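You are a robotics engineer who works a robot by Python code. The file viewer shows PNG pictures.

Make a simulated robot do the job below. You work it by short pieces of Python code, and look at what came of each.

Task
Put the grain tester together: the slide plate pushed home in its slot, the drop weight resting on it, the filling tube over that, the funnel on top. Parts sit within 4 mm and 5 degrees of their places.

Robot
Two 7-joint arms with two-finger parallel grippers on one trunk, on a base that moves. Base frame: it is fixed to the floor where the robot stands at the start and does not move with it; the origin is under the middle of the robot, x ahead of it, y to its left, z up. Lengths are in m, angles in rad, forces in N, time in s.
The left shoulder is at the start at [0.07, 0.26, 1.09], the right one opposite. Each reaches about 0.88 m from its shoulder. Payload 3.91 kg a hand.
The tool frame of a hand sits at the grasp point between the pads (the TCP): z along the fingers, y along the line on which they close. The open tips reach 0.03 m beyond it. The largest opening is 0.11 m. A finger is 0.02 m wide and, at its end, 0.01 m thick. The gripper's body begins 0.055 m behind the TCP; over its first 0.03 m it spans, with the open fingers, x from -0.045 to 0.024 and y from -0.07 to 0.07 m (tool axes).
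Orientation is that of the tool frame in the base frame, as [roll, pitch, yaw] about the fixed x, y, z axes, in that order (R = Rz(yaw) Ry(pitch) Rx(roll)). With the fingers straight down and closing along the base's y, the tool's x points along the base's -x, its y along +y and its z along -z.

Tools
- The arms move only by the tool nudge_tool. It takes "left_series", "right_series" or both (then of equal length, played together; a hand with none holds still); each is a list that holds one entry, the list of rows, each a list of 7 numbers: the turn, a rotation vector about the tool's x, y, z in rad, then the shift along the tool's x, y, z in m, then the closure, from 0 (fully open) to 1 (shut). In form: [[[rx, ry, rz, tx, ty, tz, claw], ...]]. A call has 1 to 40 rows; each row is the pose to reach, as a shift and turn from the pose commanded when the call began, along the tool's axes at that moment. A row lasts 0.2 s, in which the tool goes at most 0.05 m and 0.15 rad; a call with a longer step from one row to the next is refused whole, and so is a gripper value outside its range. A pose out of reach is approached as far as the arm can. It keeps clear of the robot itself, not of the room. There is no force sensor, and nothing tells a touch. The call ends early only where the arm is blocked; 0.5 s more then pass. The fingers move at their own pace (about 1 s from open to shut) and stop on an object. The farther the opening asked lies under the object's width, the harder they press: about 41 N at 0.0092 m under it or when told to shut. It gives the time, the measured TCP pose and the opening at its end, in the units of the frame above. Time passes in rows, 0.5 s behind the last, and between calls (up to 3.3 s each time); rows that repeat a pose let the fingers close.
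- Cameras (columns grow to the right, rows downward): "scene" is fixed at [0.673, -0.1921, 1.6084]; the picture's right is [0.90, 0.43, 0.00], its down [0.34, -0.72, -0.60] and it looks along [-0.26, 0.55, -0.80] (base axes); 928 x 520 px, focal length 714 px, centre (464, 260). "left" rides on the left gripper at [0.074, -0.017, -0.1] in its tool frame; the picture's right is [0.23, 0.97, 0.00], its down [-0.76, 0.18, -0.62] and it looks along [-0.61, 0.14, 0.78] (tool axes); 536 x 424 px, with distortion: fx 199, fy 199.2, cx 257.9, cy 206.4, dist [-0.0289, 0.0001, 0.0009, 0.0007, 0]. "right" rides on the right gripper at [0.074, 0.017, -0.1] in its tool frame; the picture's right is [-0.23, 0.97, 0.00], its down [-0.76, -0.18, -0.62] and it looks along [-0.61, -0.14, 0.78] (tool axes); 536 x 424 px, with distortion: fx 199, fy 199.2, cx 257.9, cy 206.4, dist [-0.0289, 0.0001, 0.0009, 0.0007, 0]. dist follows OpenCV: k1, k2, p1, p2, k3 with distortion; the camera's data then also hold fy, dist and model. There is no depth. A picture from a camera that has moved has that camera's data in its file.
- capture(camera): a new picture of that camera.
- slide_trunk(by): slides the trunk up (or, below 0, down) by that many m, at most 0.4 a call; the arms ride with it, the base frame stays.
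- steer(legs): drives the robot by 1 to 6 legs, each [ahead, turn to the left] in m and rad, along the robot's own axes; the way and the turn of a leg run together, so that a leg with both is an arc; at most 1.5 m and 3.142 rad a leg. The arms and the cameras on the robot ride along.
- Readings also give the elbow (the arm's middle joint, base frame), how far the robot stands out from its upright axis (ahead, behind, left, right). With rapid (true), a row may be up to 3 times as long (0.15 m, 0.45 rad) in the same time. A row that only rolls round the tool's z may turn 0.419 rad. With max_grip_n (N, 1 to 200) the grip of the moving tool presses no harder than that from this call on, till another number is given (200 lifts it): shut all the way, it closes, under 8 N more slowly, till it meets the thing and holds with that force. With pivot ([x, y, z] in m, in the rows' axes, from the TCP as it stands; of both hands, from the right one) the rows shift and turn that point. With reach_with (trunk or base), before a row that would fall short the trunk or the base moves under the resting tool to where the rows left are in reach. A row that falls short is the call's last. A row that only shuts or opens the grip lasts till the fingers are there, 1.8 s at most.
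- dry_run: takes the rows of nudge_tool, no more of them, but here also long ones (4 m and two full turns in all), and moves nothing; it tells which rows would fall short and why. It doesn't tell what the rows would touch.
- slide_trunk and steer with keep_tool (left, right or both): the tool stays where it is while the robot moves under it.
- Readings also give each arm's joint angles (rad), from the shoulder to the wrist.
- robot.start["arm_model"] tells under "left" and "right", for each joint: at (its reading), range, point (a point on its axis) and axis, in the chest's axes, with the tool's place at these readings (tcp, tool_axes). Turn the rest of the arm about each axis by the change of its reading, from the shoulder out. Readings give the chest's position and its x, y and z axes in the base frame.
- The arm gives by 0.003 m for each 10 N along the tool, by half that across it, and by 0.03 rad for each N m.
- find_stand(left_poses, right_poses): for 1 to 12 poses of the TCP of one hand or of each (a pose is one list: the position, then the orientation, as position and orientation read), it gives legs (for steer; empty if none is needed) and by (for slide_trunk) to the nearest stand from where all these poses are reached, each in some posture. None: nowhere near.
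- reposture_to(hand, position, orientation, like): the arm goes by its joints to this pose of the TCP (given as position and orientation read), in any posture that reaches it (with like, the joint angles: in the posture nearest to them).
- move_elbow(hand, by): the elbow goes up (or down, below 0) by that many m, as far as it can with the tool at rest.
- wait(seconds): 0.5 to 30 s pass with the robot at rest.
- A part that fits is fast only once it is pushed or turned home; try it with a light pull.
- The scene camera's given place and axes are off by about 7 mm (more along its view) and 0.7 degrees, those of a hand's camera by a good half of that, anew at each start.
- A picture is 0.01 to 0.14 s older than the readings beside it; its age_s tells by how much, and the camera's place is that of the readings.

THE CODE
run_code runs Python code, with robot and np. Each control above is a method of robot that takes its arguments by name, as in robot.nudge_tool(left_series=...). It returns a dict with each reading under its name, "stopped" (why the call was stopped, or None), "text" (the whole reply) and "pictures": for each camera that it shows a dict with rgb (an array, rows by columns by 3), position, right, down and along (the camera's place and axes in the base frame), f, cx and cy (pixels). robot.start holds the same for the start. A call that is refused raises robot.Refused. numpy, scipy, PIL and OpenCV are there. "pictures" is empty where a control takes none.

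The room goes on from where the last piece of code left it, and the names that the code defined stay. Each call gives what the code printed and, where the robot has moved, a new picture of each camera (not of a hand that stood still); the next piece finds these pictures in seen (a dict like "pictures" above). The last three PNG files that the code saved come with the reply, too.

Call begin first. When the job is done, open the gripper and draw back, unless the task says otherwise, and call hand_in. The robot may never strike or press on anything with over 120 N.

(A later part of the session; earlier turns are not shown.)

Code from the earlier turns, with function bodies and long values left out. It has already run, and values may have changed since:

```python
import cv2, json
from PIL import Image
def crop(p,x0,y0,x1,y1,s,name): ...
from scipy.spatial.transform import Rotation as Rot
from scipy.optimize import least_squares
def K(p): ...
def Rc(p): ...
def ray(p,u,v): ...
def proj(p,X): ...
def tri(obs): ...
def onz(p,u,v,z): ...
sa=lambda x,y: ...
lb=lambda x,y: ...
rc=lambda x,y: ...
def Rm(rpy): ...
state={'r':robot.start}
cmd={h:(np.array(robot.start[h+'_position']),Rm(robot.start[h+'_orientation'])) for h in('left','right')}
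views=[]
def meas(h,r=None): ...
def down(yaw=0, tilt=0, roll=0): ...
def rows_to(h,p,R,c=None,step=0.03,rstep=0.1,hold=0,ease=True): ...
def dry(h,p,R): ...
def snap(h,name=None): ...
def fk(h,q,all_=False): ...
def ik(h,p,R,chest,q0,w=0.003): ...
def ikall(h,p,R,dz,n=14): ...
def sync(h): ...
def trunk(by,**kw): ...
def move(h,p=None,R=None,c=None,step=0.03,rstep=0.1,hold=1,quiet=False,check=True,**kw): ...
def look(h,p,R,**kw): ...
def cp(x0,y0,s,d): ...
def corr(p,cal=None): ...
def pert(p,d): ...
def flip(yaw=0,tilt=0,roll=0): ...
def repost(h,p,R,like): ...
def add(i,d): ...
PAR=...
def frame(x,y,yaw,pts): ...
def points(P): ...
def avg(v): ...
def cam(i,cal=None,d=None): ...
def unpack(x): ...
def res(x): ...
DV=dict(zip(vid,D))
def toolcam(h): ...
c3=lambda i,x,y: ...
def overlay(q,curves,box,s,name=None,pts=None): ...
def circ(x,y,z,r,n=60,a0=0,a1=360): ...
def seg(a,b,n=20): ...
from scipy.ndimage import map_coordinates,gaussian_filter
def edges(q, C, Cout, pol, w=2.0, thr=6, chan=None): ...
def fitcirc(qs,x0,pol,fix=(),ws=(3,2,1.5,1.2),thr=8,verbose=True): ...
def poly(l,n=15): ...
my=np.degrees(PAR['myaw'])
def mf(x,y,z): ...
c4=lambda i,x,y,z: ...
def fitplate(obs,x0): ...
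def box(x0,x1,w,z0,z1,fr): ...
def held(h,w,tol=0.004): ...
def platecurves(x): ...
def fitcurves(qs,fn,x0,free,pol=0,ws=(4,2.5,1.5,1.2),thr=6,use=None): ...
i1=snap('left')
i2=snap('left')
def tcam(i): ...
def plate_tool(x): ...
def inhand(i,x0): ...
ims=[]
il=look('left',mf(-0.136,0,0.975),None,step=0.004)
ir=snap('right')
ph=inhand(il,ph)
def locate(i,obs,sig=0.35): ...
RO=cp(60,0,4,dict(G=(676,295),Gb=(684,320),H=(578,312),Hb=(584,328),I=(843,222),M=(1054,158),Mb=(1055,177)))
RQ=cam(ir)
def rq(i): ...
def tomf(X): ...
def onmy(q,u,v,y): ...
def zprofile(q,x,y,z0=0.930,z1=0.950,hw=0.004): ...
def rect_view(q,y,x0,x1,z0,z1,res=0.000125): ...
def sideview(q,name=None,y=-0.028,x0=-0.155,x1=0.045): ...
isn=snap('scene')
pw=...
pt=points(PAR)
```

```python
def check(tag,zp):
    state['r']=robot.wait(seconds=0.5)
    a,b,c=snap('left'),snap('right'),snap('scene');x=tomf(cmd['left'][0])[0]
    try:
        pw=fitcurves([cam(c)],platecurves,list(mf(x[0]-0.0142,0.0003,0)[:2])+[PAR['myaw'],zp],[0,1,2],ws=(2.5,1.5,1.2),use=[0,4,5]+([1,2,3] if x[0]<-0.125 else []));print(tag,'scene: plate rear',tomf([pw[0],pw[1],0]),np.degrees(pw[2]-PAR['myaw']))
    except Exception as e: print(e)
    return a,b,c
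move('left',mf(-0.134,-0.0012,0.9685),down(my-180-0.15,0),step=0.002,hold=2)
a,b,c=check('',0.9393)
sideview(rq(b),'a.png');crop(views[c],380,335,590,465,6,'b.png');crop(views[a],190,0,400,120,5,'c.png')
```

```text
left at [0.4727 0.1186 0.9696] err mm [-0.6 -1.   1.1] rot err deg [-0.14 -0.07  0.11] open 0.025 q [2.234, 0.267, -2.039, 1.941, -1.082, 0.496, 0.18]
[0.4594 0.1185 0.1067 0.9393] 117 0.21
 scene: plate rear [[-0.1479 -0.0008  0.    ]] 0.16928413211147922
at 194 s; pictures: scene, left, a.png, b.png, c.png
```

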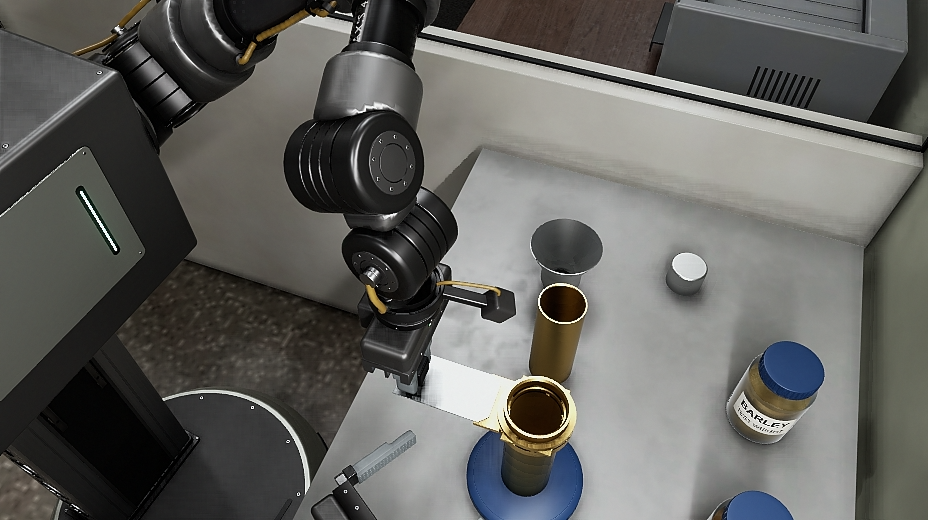

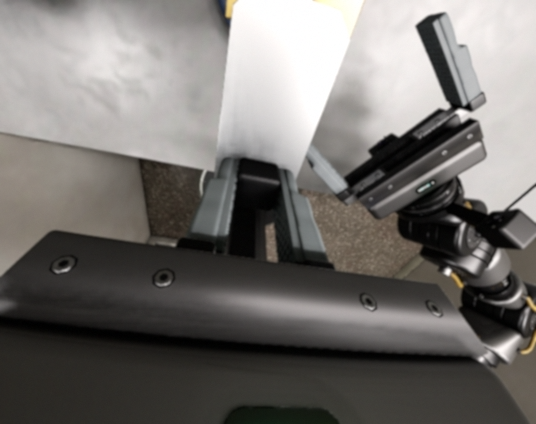

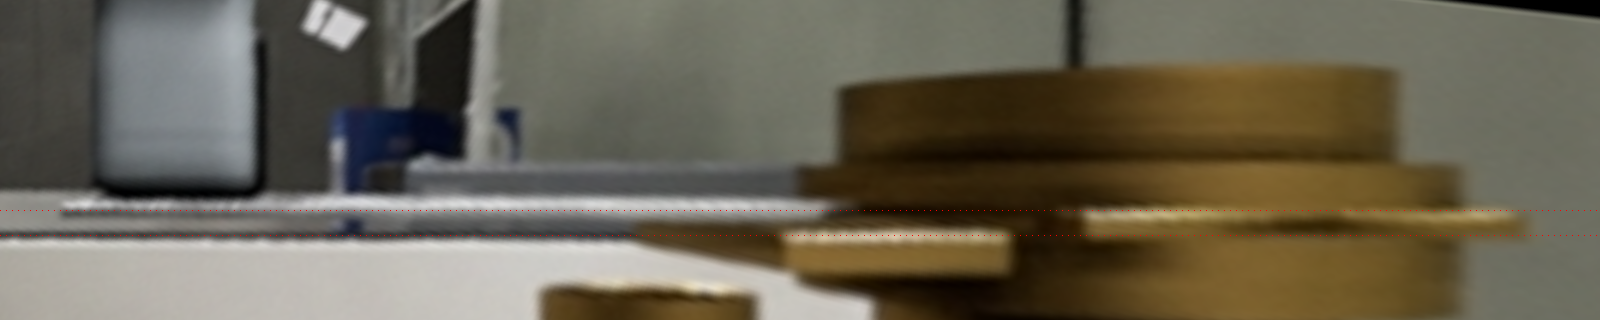

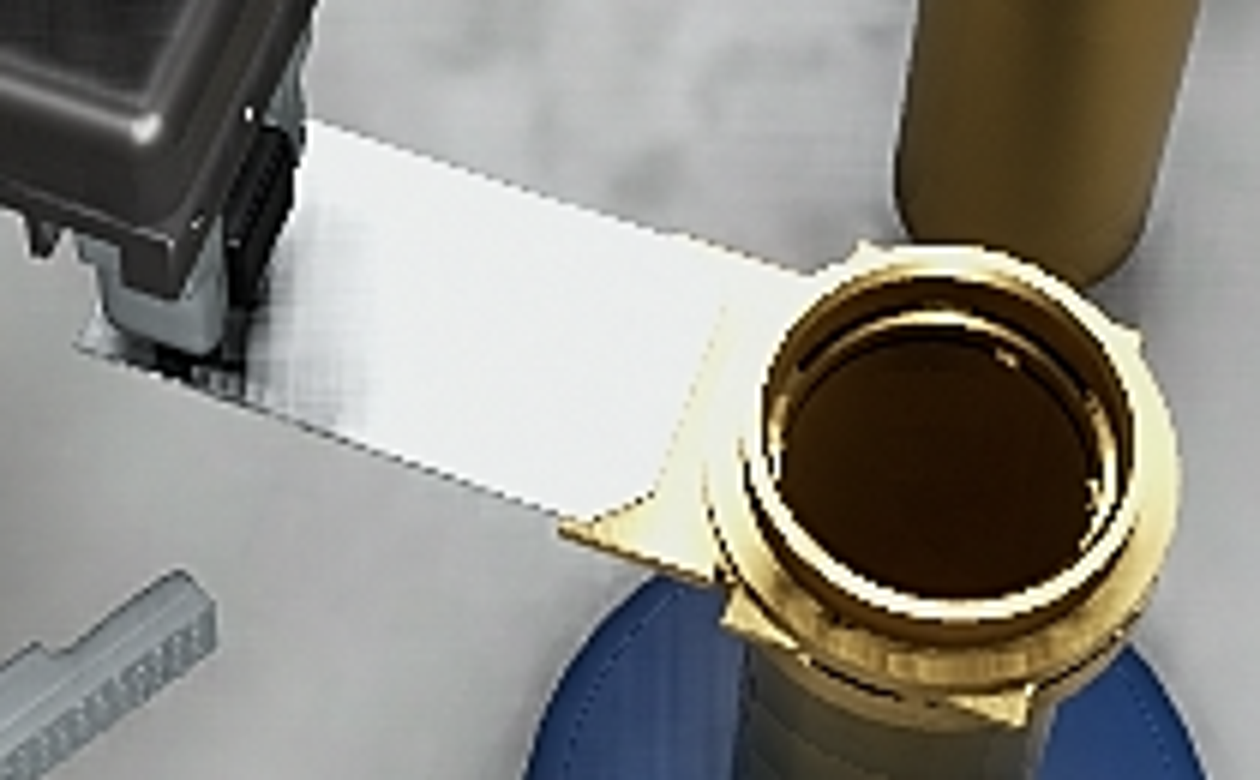

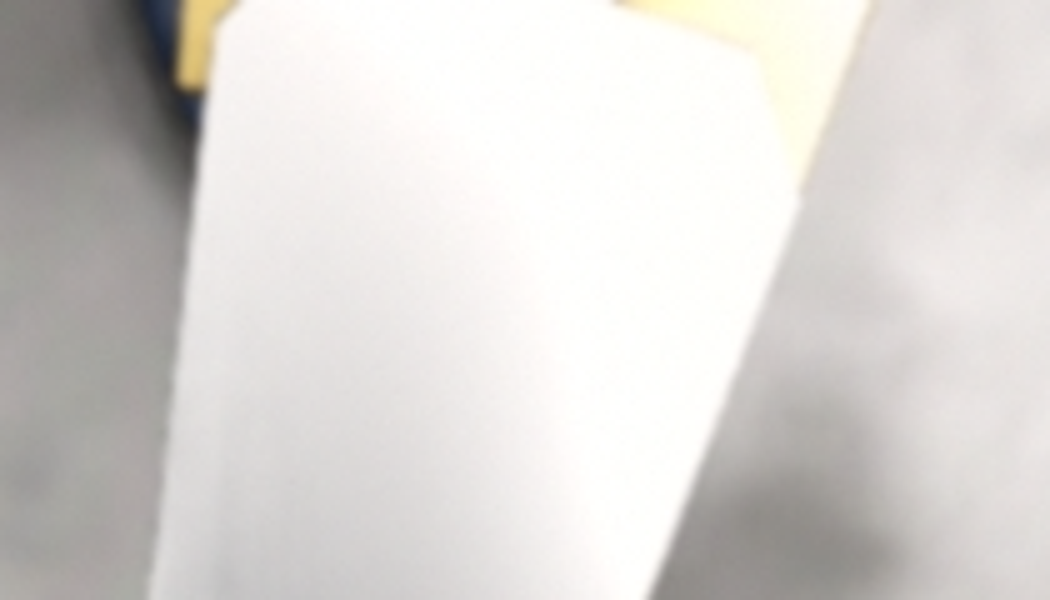

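```python
move('left',mf(-0.132,-0.0005,0.9660),step=0.001,hold=2)
a,b,c=check('',0.9375)
im1=sideview(rq(b),x0=-0.155,x1=0.02);
Image.fromarray(cv2.resize(im1[120:],None,fx=1,fy=3)).save('a.png');crop(views[b],170,30,330,110,8,'b.png');crop(views[a],190,0,400,120,5,'c.png')
```

```text
left at [0.4738 0.1203 0.9666] err mm [-1.4 -0.2  0.6] rot err deg [-0.17 -0.36  0.11] open 0.025 q [2.231, 0.267, -2.042, 1.941, -1.082, 0.489, 0.176]
[0.4606 0.1194 0.1127 0.9375] 112 0.22
 scene: plate rear [[-0.1466 -0.      0.    ]] 0.5137150830769834
at 196 s; pictures: scene, a.png, b.png, c.png
```

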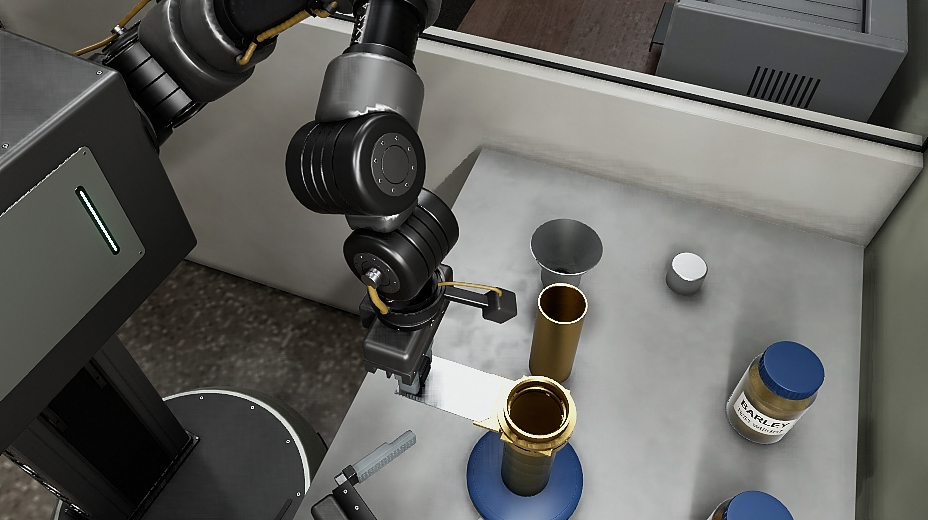

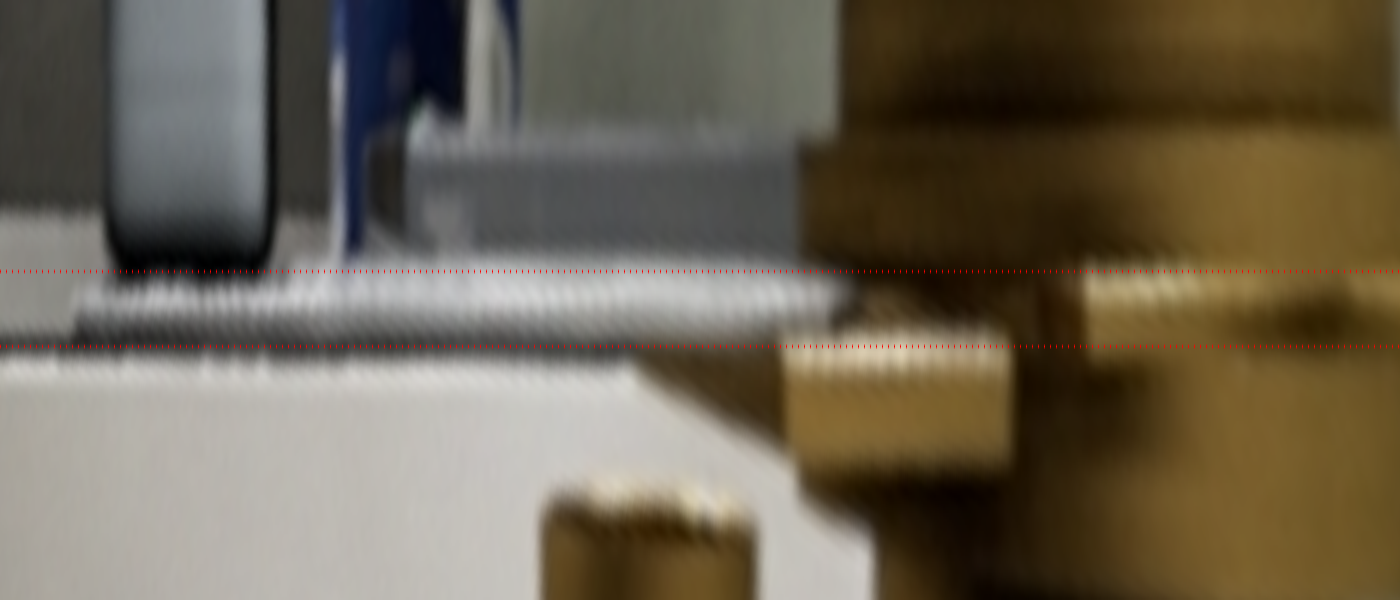

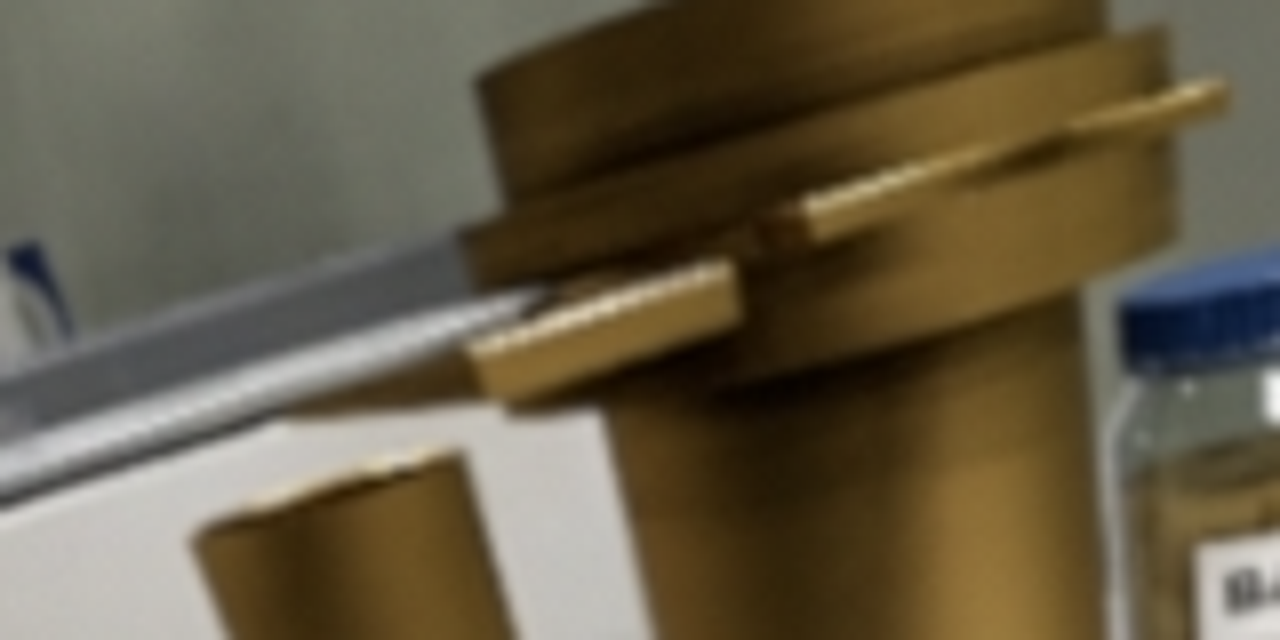

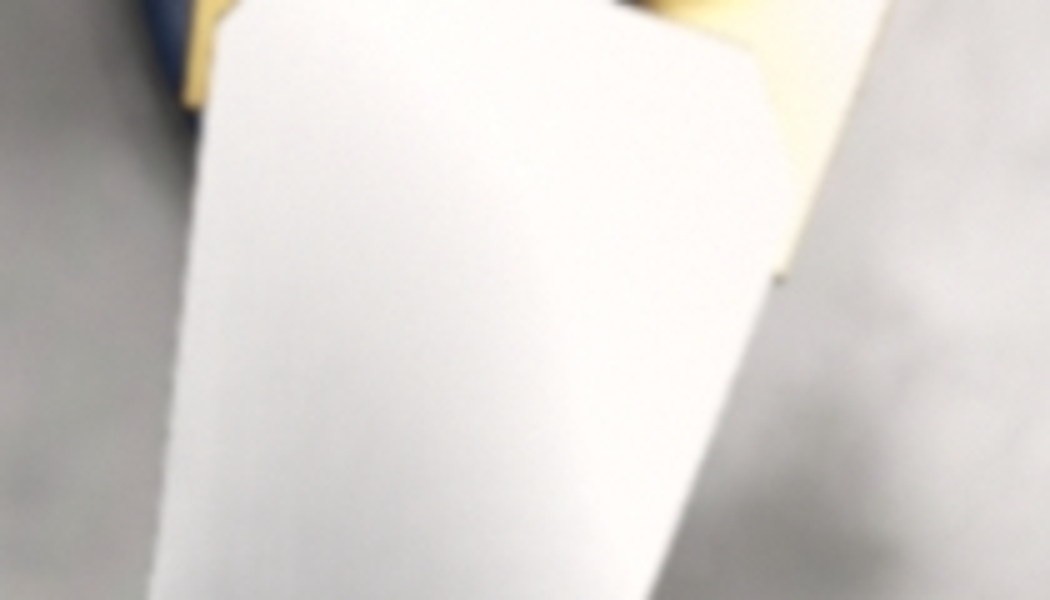

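```python
def shift(ref,img,box):
    x0,y0,x1,y1=box
    a=cv2.cvtColor(ref[y0:y1,x0:x1],cv2.COLOR_RGB2GRAY).astype(np.float32);b=cv2.cvtColor(img[y0:y1,x0:x1],cv2.COLOR_RGB2GRAY).astype(np.float32)
    W=np.eye(2,3,dtype=np.float32)
    cc,W=cv2.findTransformECC(a,b,W,cv2.MOTION_TRANSLATION,(3,100,1e-6),None,3);return W[:,2].round(2),round(cc,3)
REF=views[ir]['rgb'];HB=(285,8,332,66)
def feed(x,z,y=-0.0005,R=None,lim=0.5):
    move('left',mf(x,y,z),R,step=0.0015,hold=2,quiet=True);held('left',.025,.003)
    b=snap('right');sh=shift(REF,views[b]['rgb'],HB)
    pm,Rr=meas('left');print(x,'tcp',tomf(pm)[0],'rot err',np.degrees(Rot.from_matrix(Rr@cmd['left'][1].T).as_rotvec()).round(2),'head shift px',sh)
    if np.abs(sh[0]).max()>lim: raise RuntimeError('head moved')
    return b
Rin=down(my-180-0.3,0.2)   # a fifth of a degree nose down
print(Rin[:,0])
for x in(-0.131,-0.127,-0.124,-0.120): b=feed(x,0.9658,R=Rin)
a=snap('left');c=snap('scene')
sideview(rq(b),'a.png');crop(views[c],380,335,590,465,6,'b.png');crop(views[a],190,0,400,120,5,'c.png')
```

```text
[ 0.9951  0.0984 -0.0035]
-0.131 tcp [-0.1311 -0.0001  0.968 ] rot err [-0.06 -0.32 -0.14] head shift px (array([0.12, 0.23], dtype=float32), 0.977)
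-0.127 tcp [-0.1272 -0.0013  0.9681] rot err [-0.05 -0.44 -0.14] head shift px (array([0.31, 0.48], dtype=float32), 0.887)
-0.124 tcp [-0.1251 -0.0005  0.9667] rot err [-0.11 -0.44 -0.09] head shift px (array([0.27, 0.54], dtype=float32), 0.96)
Traceback (most recent call last):
  File "code39", line 16, in <module>
    for x in(-0.131,-0.127,-0.124,-0.120): b=feed(x,0.9658,R=Rin)
                                             ~~~~^^^^^^^^^^^^^^^^
  File "code39", line 12, in feed
    if np.abs(sh[0]).max()>lim: raise RuntimeError('head moved')
                                ^^^^^^^^^^^^^^^^^^^^^^^^^^^^^^^^
RuntimeError: head moved
at 199 s; pictures: scene, left
```

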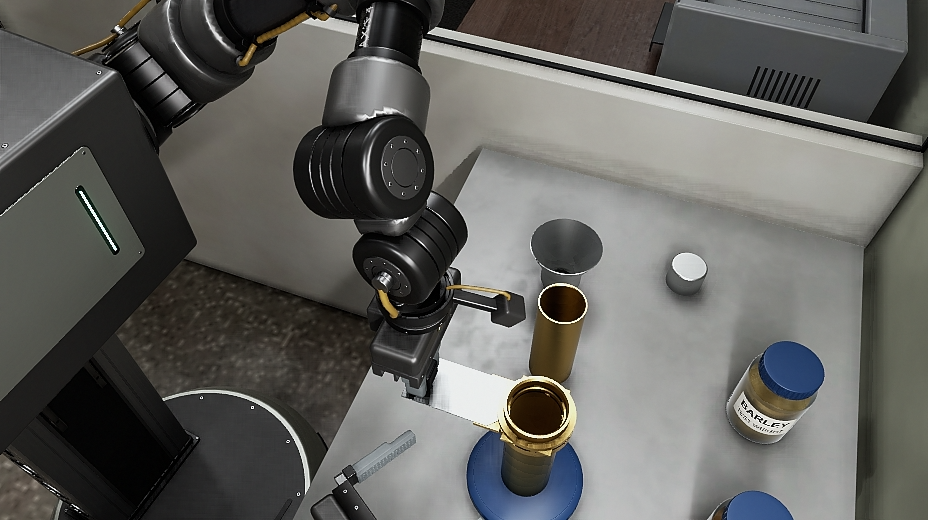

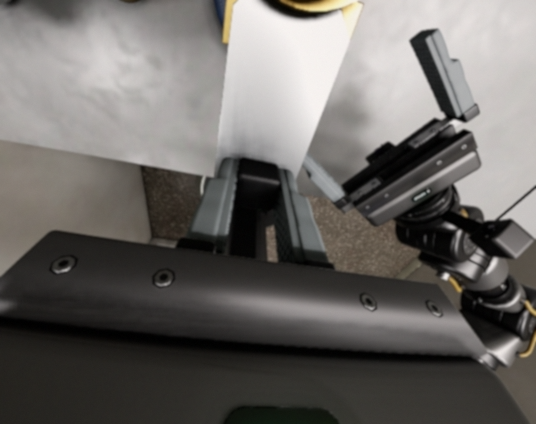

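```python
b=len(views)-1;a=snap('left');c=snap('scene');b2=snap('right')
for k in(b,b2): print('head',shift(REF,views[k]['rgb'],HB),'jar',shift(REF,views[k]['rgb'],(380,45,460,155)),'base',shift(REF,views[k]['rgb'],(240,165,352,243)))
print('scene base',shift(views[0]['rgb'],views[c]['rgb'],(462,455,590,519)))
Image.fromarray(np.vstack([overlay(views[k],[],(190,5,340,90),7) for k in(ir,b2)])).save('a.png');crop(views[c],380,335,590,465,6,'b.png');crop(views[a],190,0,400,120,5,'c.png')
```

```text
head (array([0.27, 0.54], dtype=float32), 0.96) jar (array([0.04, 0.25], dtype=float32), 0.994) base (array([0.16, 0.05], dtype=float32), 0.997)
head (array([0.26, 0.56], dtype=float32), 0.961) jar (array([0.04, 0.27], dtype=float32), 0.994) base (array([0.16, 0.05], dtype=float32), 0.997)
scene base (array([-0.06,  0.06], dtype=float32), 0.993)
at 199 s; pictures: a.png, b.png, c.png
```

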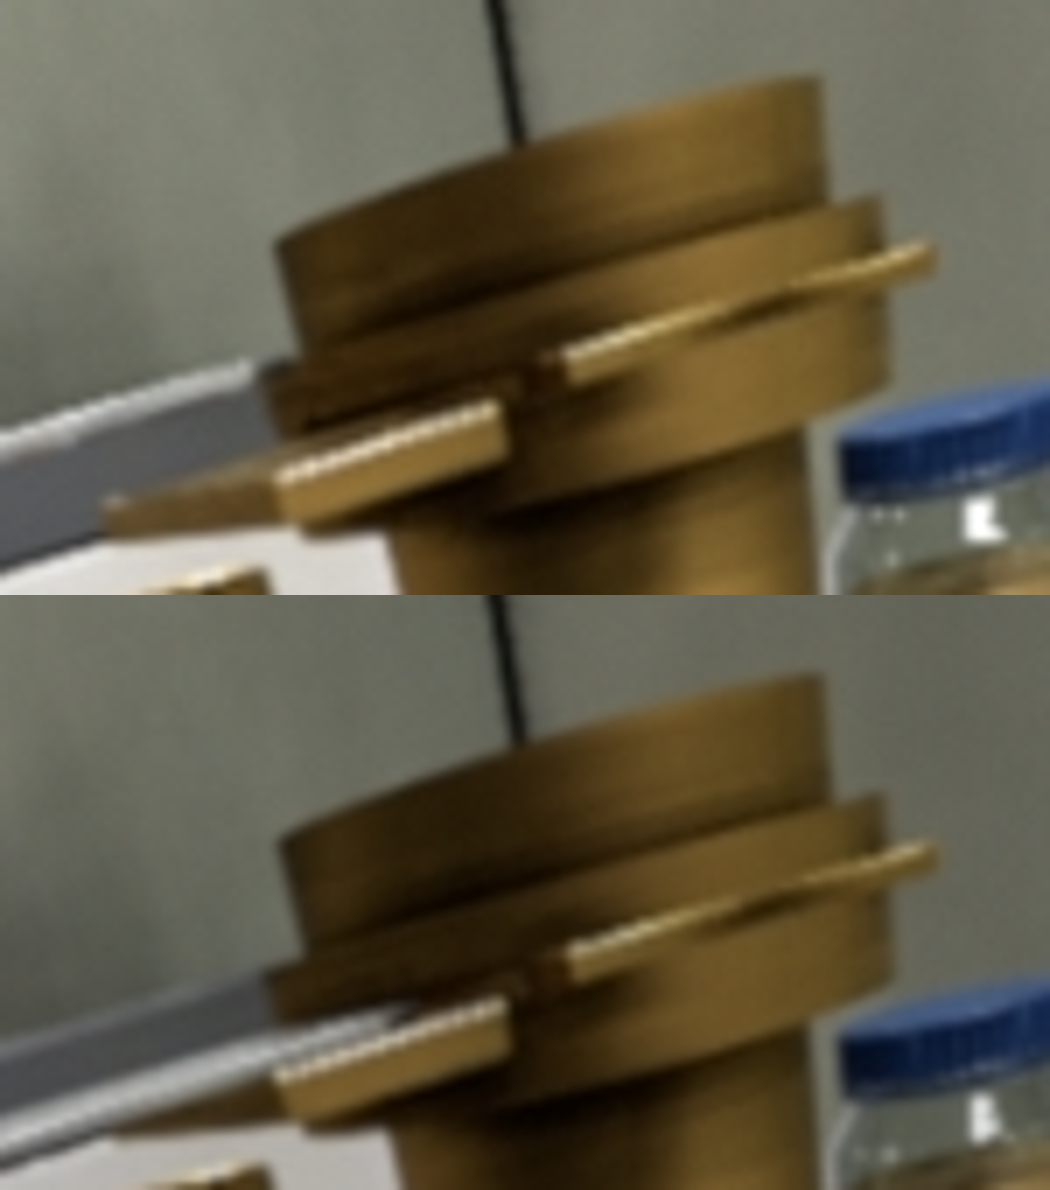

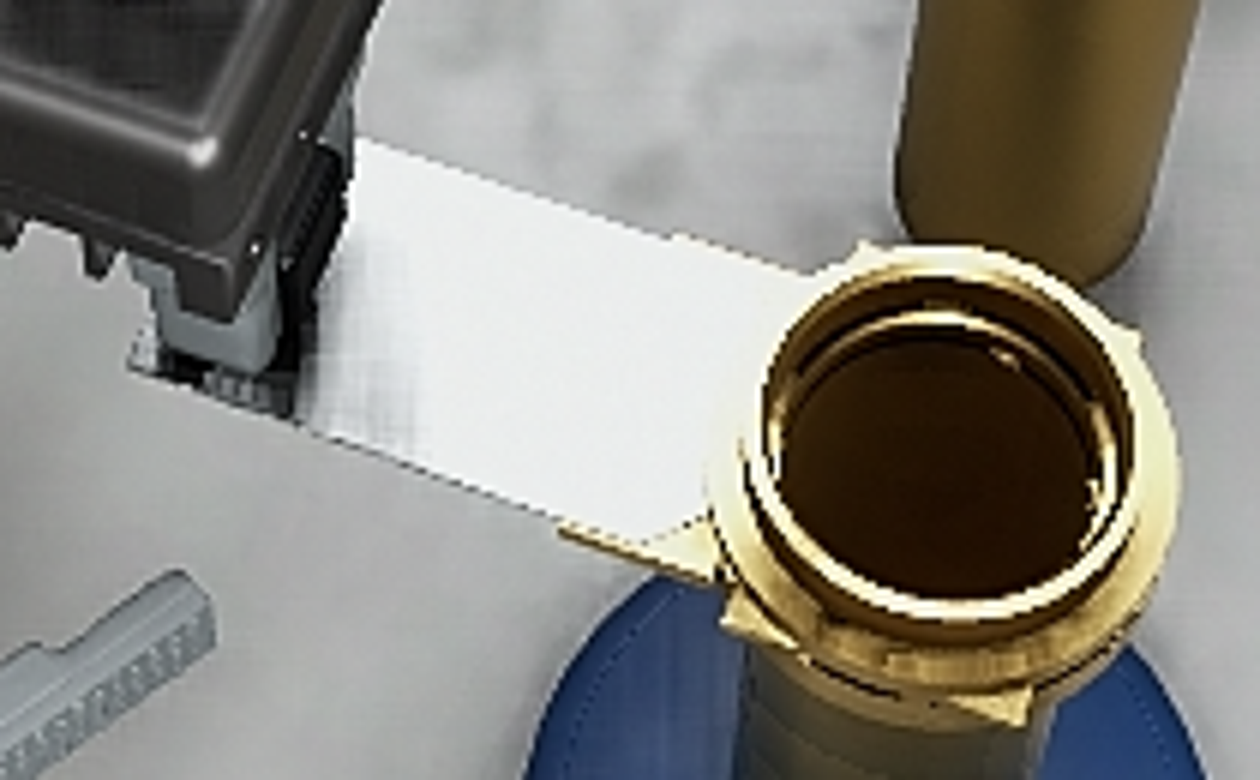

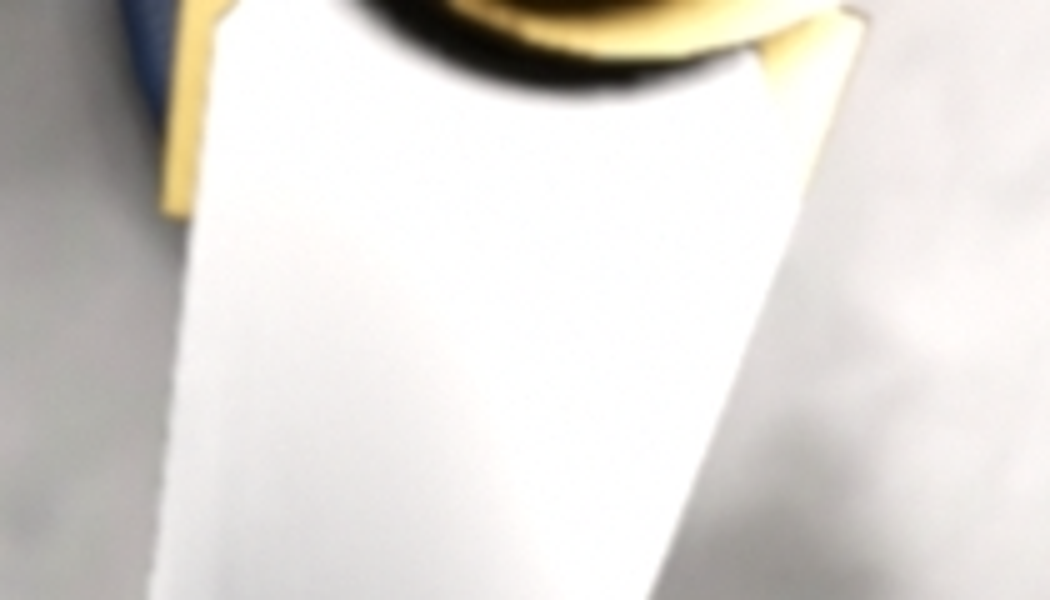

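```python
REF=views[b2]['rgb']
Rin=down(my-180-0.2,0.0)
for x in(-0.120,-0.114,-0.106,-0.096,-0.086,-0.078): b=feed(x,0.9661,y=0.0,R=Rin,lim=0.7)
a=snap('left');c=snap('scene')
sideview(rq(b),'a.png');crop(views[c],420,335,600,465,6,'b.png');crop(views[a],180,0,400,200,5,'c.png')
```

```text
-0.12 tcp [-0.1209 -0.0003  0.9663] rot err [-0.14 -0.13 -0.24] head shift px (array([-0.01,  0.04], dtype=float32), 0.997)
-0.114 tcp [-0.1153  0.0005  0.9679] rot err [ 0.07 -0.45 -0.24] head shift px (array([-0.12, -0.13], dtype=float32), 0.979)
-0.106 tcp [-0.107   0.0002  0.9675] rot err [-0.07 -0.24 -0.13] head shift px (array([-0.23, -0.35], dtype=float32), 0.92)
-0.096 tcp [-0.0966 -0.0003  0.9677] rot err [-0.12 -0.3  -0.19] head shift px (array([-0.04,  0.01], dtype=float32), 0.996)
-0.086 tcp [-0.086  -0.001   0.9669] rot err [-0.13 -0.24 -0.19] head shift px (array([ 0.07, -0.03], dtype=float32), 0.99)
-0.078 tcp [-0.0788  0.0004  0.9683] rot err [-0.13 -0.24 -0.19] head shift px (array([-0.06,  0.01], dtype=float32), 0.998)
at 213 s; pictures: scene, left, a.png, b.png, c.png
```

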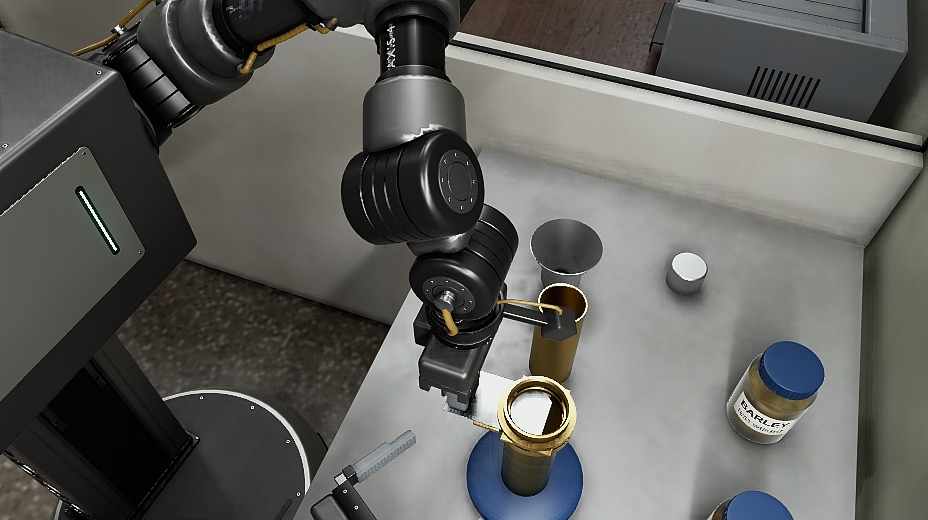

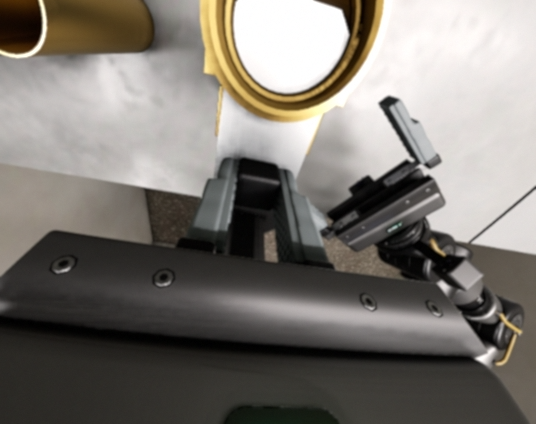

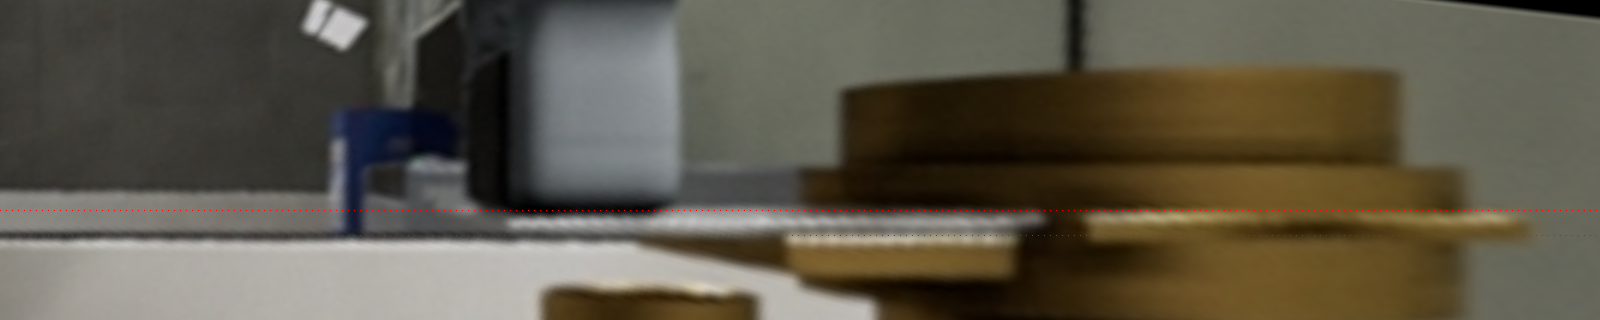

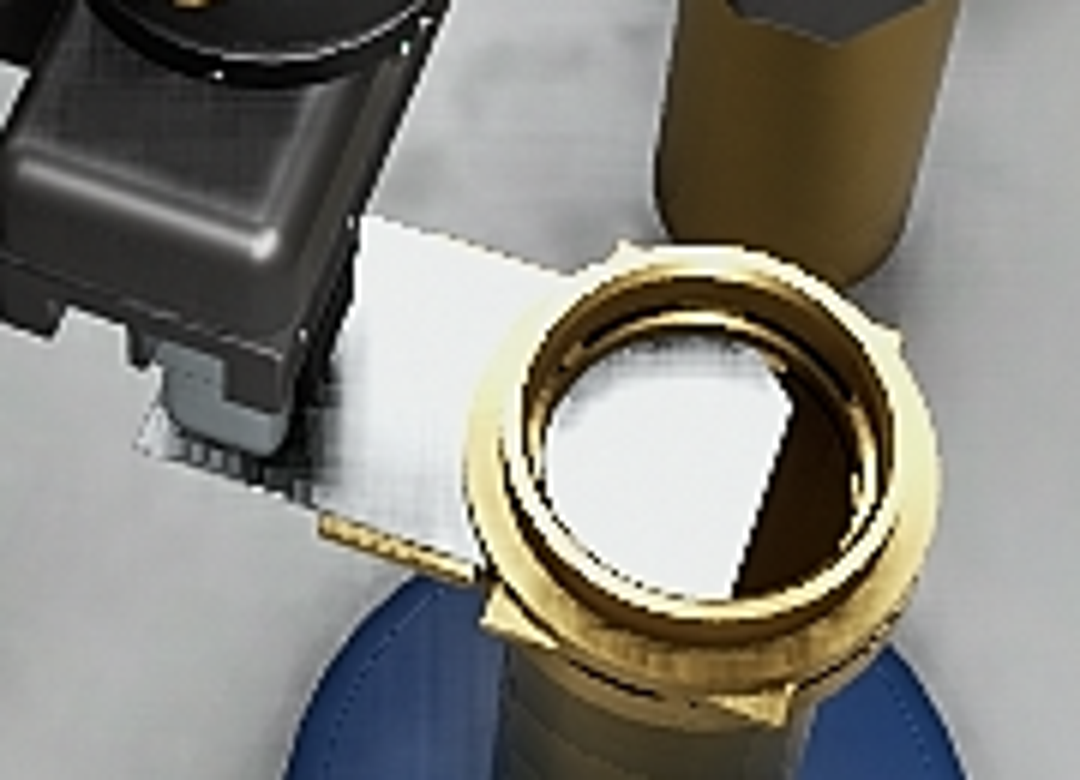

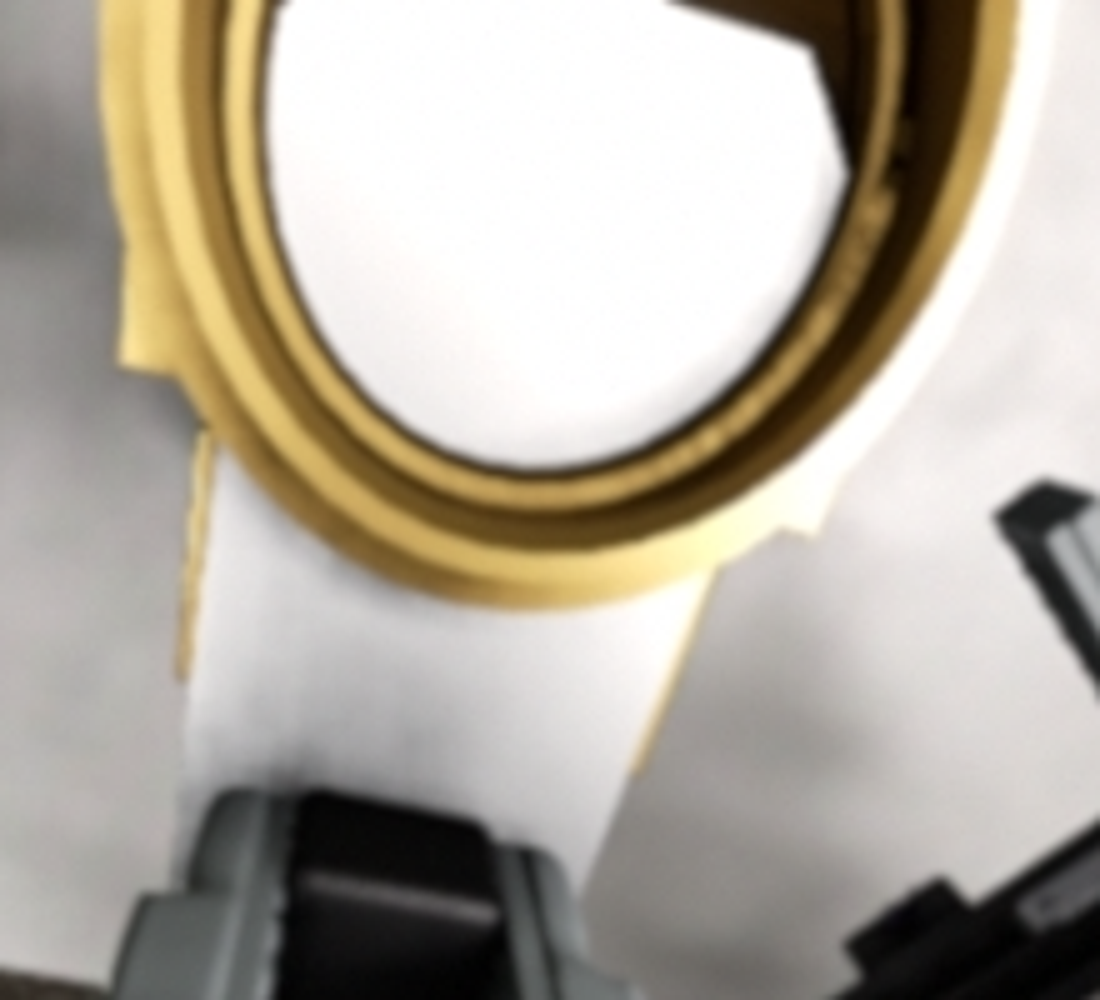

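```python
def headpos(i,x0=None):
    # socket's inner top circle and shelf corners, as seen in the tool frame of the left hand
    q=tcam(i);x=tomf(cmd['left'][0])[0]
    def fn(p):
        out=[]
        for r,dz in((0.030,0),):
            C=circ(p[0],p[1],p[2]+dz,r,70,95,265);out.append((C,circ(p[0],p[1],p[2]+dz,r+.001,70,95,265)))
        return out
    return fitcurves([q],fn,[-x[0]+.0005,0,0.9672-0.9566],[0,1],pol=1,ws=(4,2,1.2))
def feed2(x,z=0.9661,y=0.0):
    b=feed(x,z,y=y,R=Rin,lim=0.9);print('    jar',shift(REF,views[b]['rgb'],(380,45,460,155)),end=' ');a=snap('left');headpos(a);return a,b
for x in(-0.078,-0.072,-0.067,-0.063,-0.060): a,b=feed2(x)
c=snap('scene')
sideview(rq(b),'a.png');crop(views[c],420,335,600,465,6,'b.png');crop(views[a],180,0,400,200,5,'c.png')
```

```text
-0.078 tcp [-0.0788  0.0004  0.9683] rot err [-0.13 -0.24 -0.19] head shift px (array([-0.05, -0.03], dtype=float32), 0.998)
    jar (array([-0.03, -0.02], dtype=float32), 1.0) [0.0773 0.001  0.0106] 52 0.23
-0.072 tcp [-0.0726  0.0009  0.9675] rot err [-0.01 -0.23 -0.3 ] head shift px (array([-0.06,  0.  ], dtype=float32), 0.999)
    jar (array([-0.03, -0.03], dtype=float32), 0.999) [ 0.071  -0.0004  0.0106] 51 0.28
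-0.067 tcp [-0.0681 -0.      0.9674] rot err [-0.01 -0.23 -0.19] head shift px (array([-0.  , -0.07], dtype=float32), 0.988)
    jar (array([-0.04, -0.03], dtype=float32), 0.999) [0.0666 0.001  0.0106] 46 0.22
-0.063 tcp [-0.0653  0.0006  0.968 ] rot err [ 0.1  -0.11 -0.42] head shift px (array([0.11, 0.  ], dtype=float32), 0.989)
    jar (array([-0.05,  0.04], dtype=float32), 0.999) [0.0633 0.0009 0.0106] 44 0.17
-0.06 tcp [-0.0604  0.0003  0.9671] rot err [ 0.1  -0.11 -0.36] head shift px (array([0.11, 0.  ], dtype=float32), 0.988)
    jar (array([-0.04,  0.05], dtype=float32), 0.999) [0.0613 0.0007 0.0106] 45 0.23
at 220 s; pictures: scene, left, a.png, b.png, c.png
```

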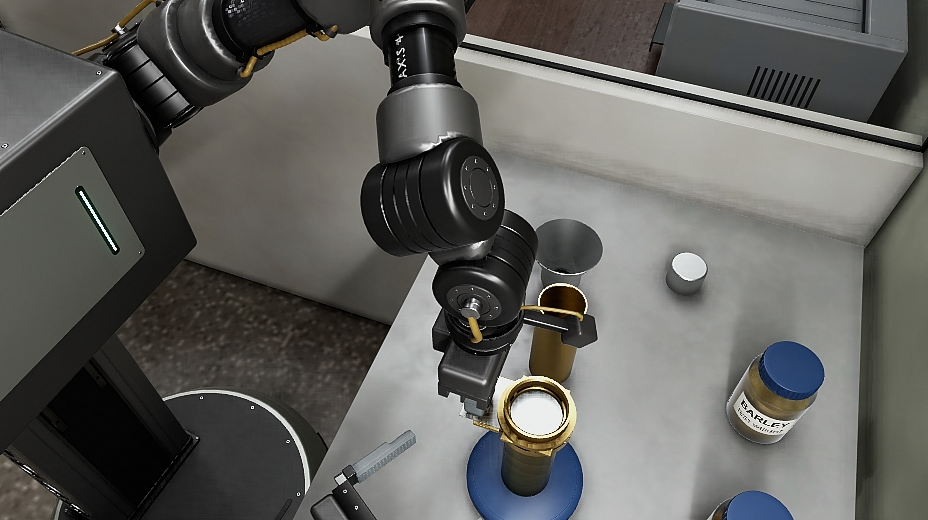

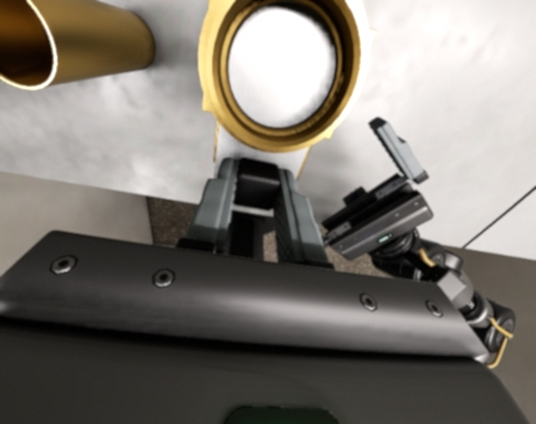

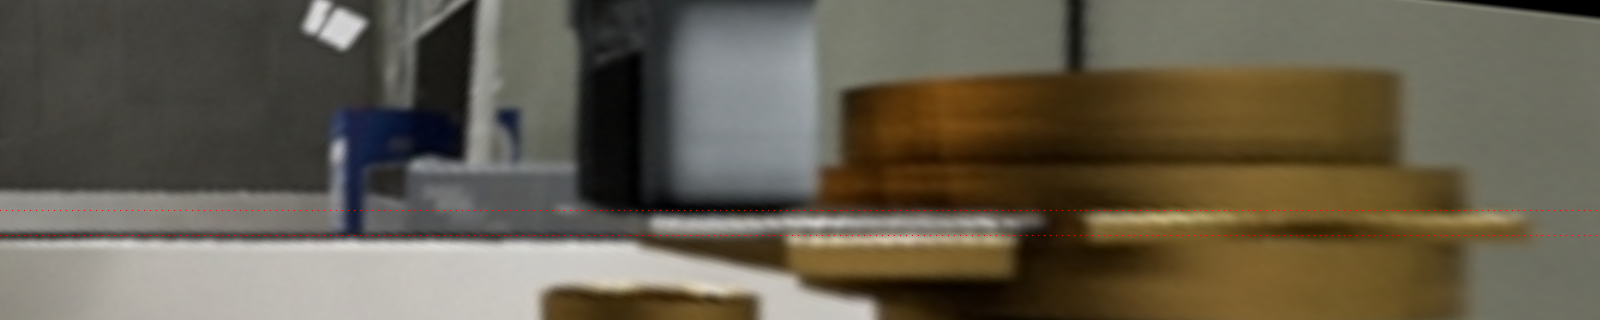

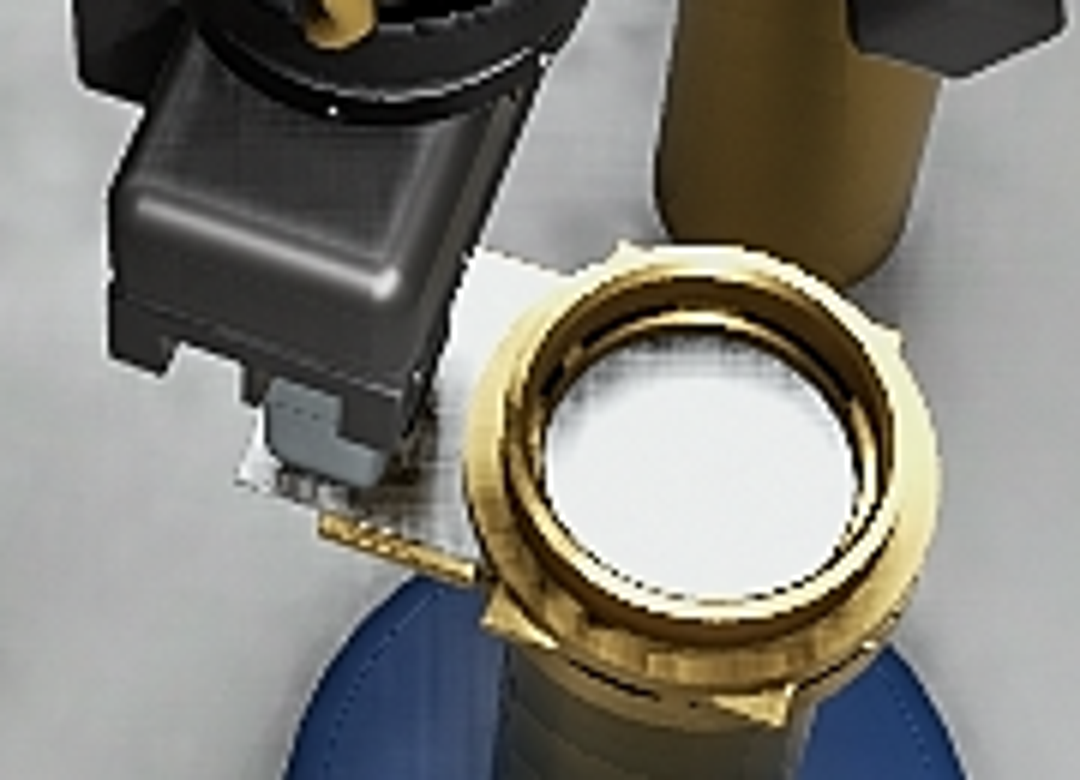

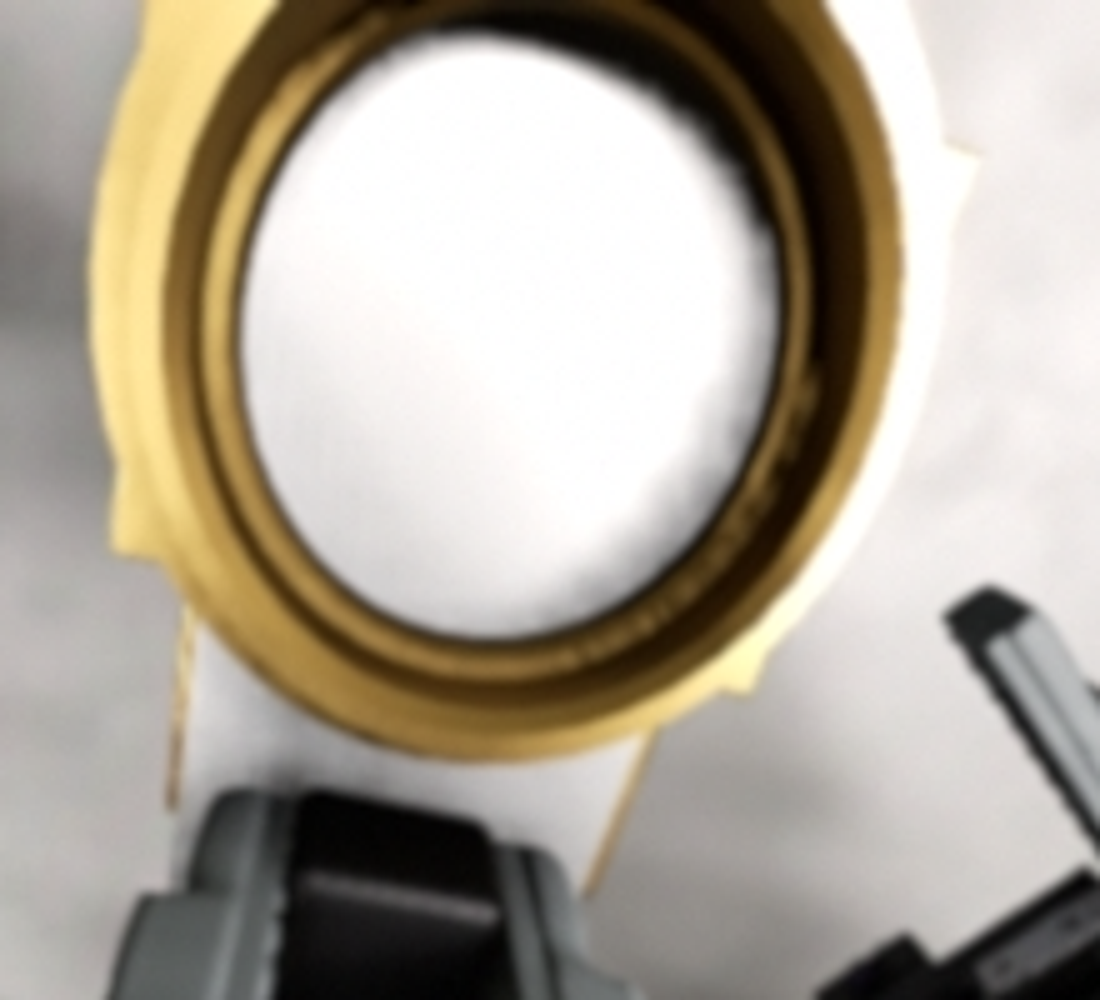

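```python
LREF=views[a]['rgb'];prev=0
for x in(-0.0585,-0.057,-0.0555,-0.054,-0.0525,-0.051,-0.0495):
    a,b=feed2(x)
    sh=shift(LREF,views[a]['rgb'],(195,70,345,150));kn=shift(LREF,views[a]['rgb'],(235,160,285,215))
    print('    left cam: head',sh,'knob',kn)
    d=sh[0][1]-prev;prev=sh[0][1]
    if d<0.8: print('little progress');break
c=snap('scene')
sideview(rq(b),'a.png');crop(views[c],420,335,600,465,6,'b.png');crop(views[a],180,0,400,220,5,'c.png')
```

```text
-0.0585 tcp [-0.0593  0.0001  0.9677] rot err [ 0.1  -0.11 -0.36] head shift px (array([ 0.05, -0.03], dtype=float32), 0.992)
    jar (array([-0.06,  0.  ], dtype=float32), 1.0) [0.0597 0.0013 0.0106] 47 0.23
    left cam: head (array([0.41, 2.89], dtype=float32), 0.994) knob (array([-0.02,  0.14], dtype=float32), 0.996)
-0.057 tcp [-0.058   0.0006  0.9675] rot err [ 0.1  -0.11 -0.36] head shift px (array([ 0.26, -0.01], dtype=float32), 0.96)
    jar (array([0.08, 0.05], dtype=float32), 0.999) [0.0574 0.0019 0.0106] 46 0.26
    left cam: head (array([-0.51,  4.01], dtype=float32), 0.995) knob (array([-0.04,  0.17], dtype=float32), 0.993)
-0.0555 tcp [-0.0578  0.0004  0.9675] rot err [-0.01 -0.23 -0.13] head shift px (array([0.53, 0.21], dtype=float32), 0.985)
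    jar (array([0.14, 0.17], dtype=float32), 0.996) [0.0568 0.0016 0.0106] 43 0.26
    left cam: head (array([-0.73,  4.29], dtype=float32), 0.993) knob (array([-0.02,  0.2 ], dtype=float32), 0.993)
little progress
at 222 s; pictures: scene, a.png, b.png, c.png
```

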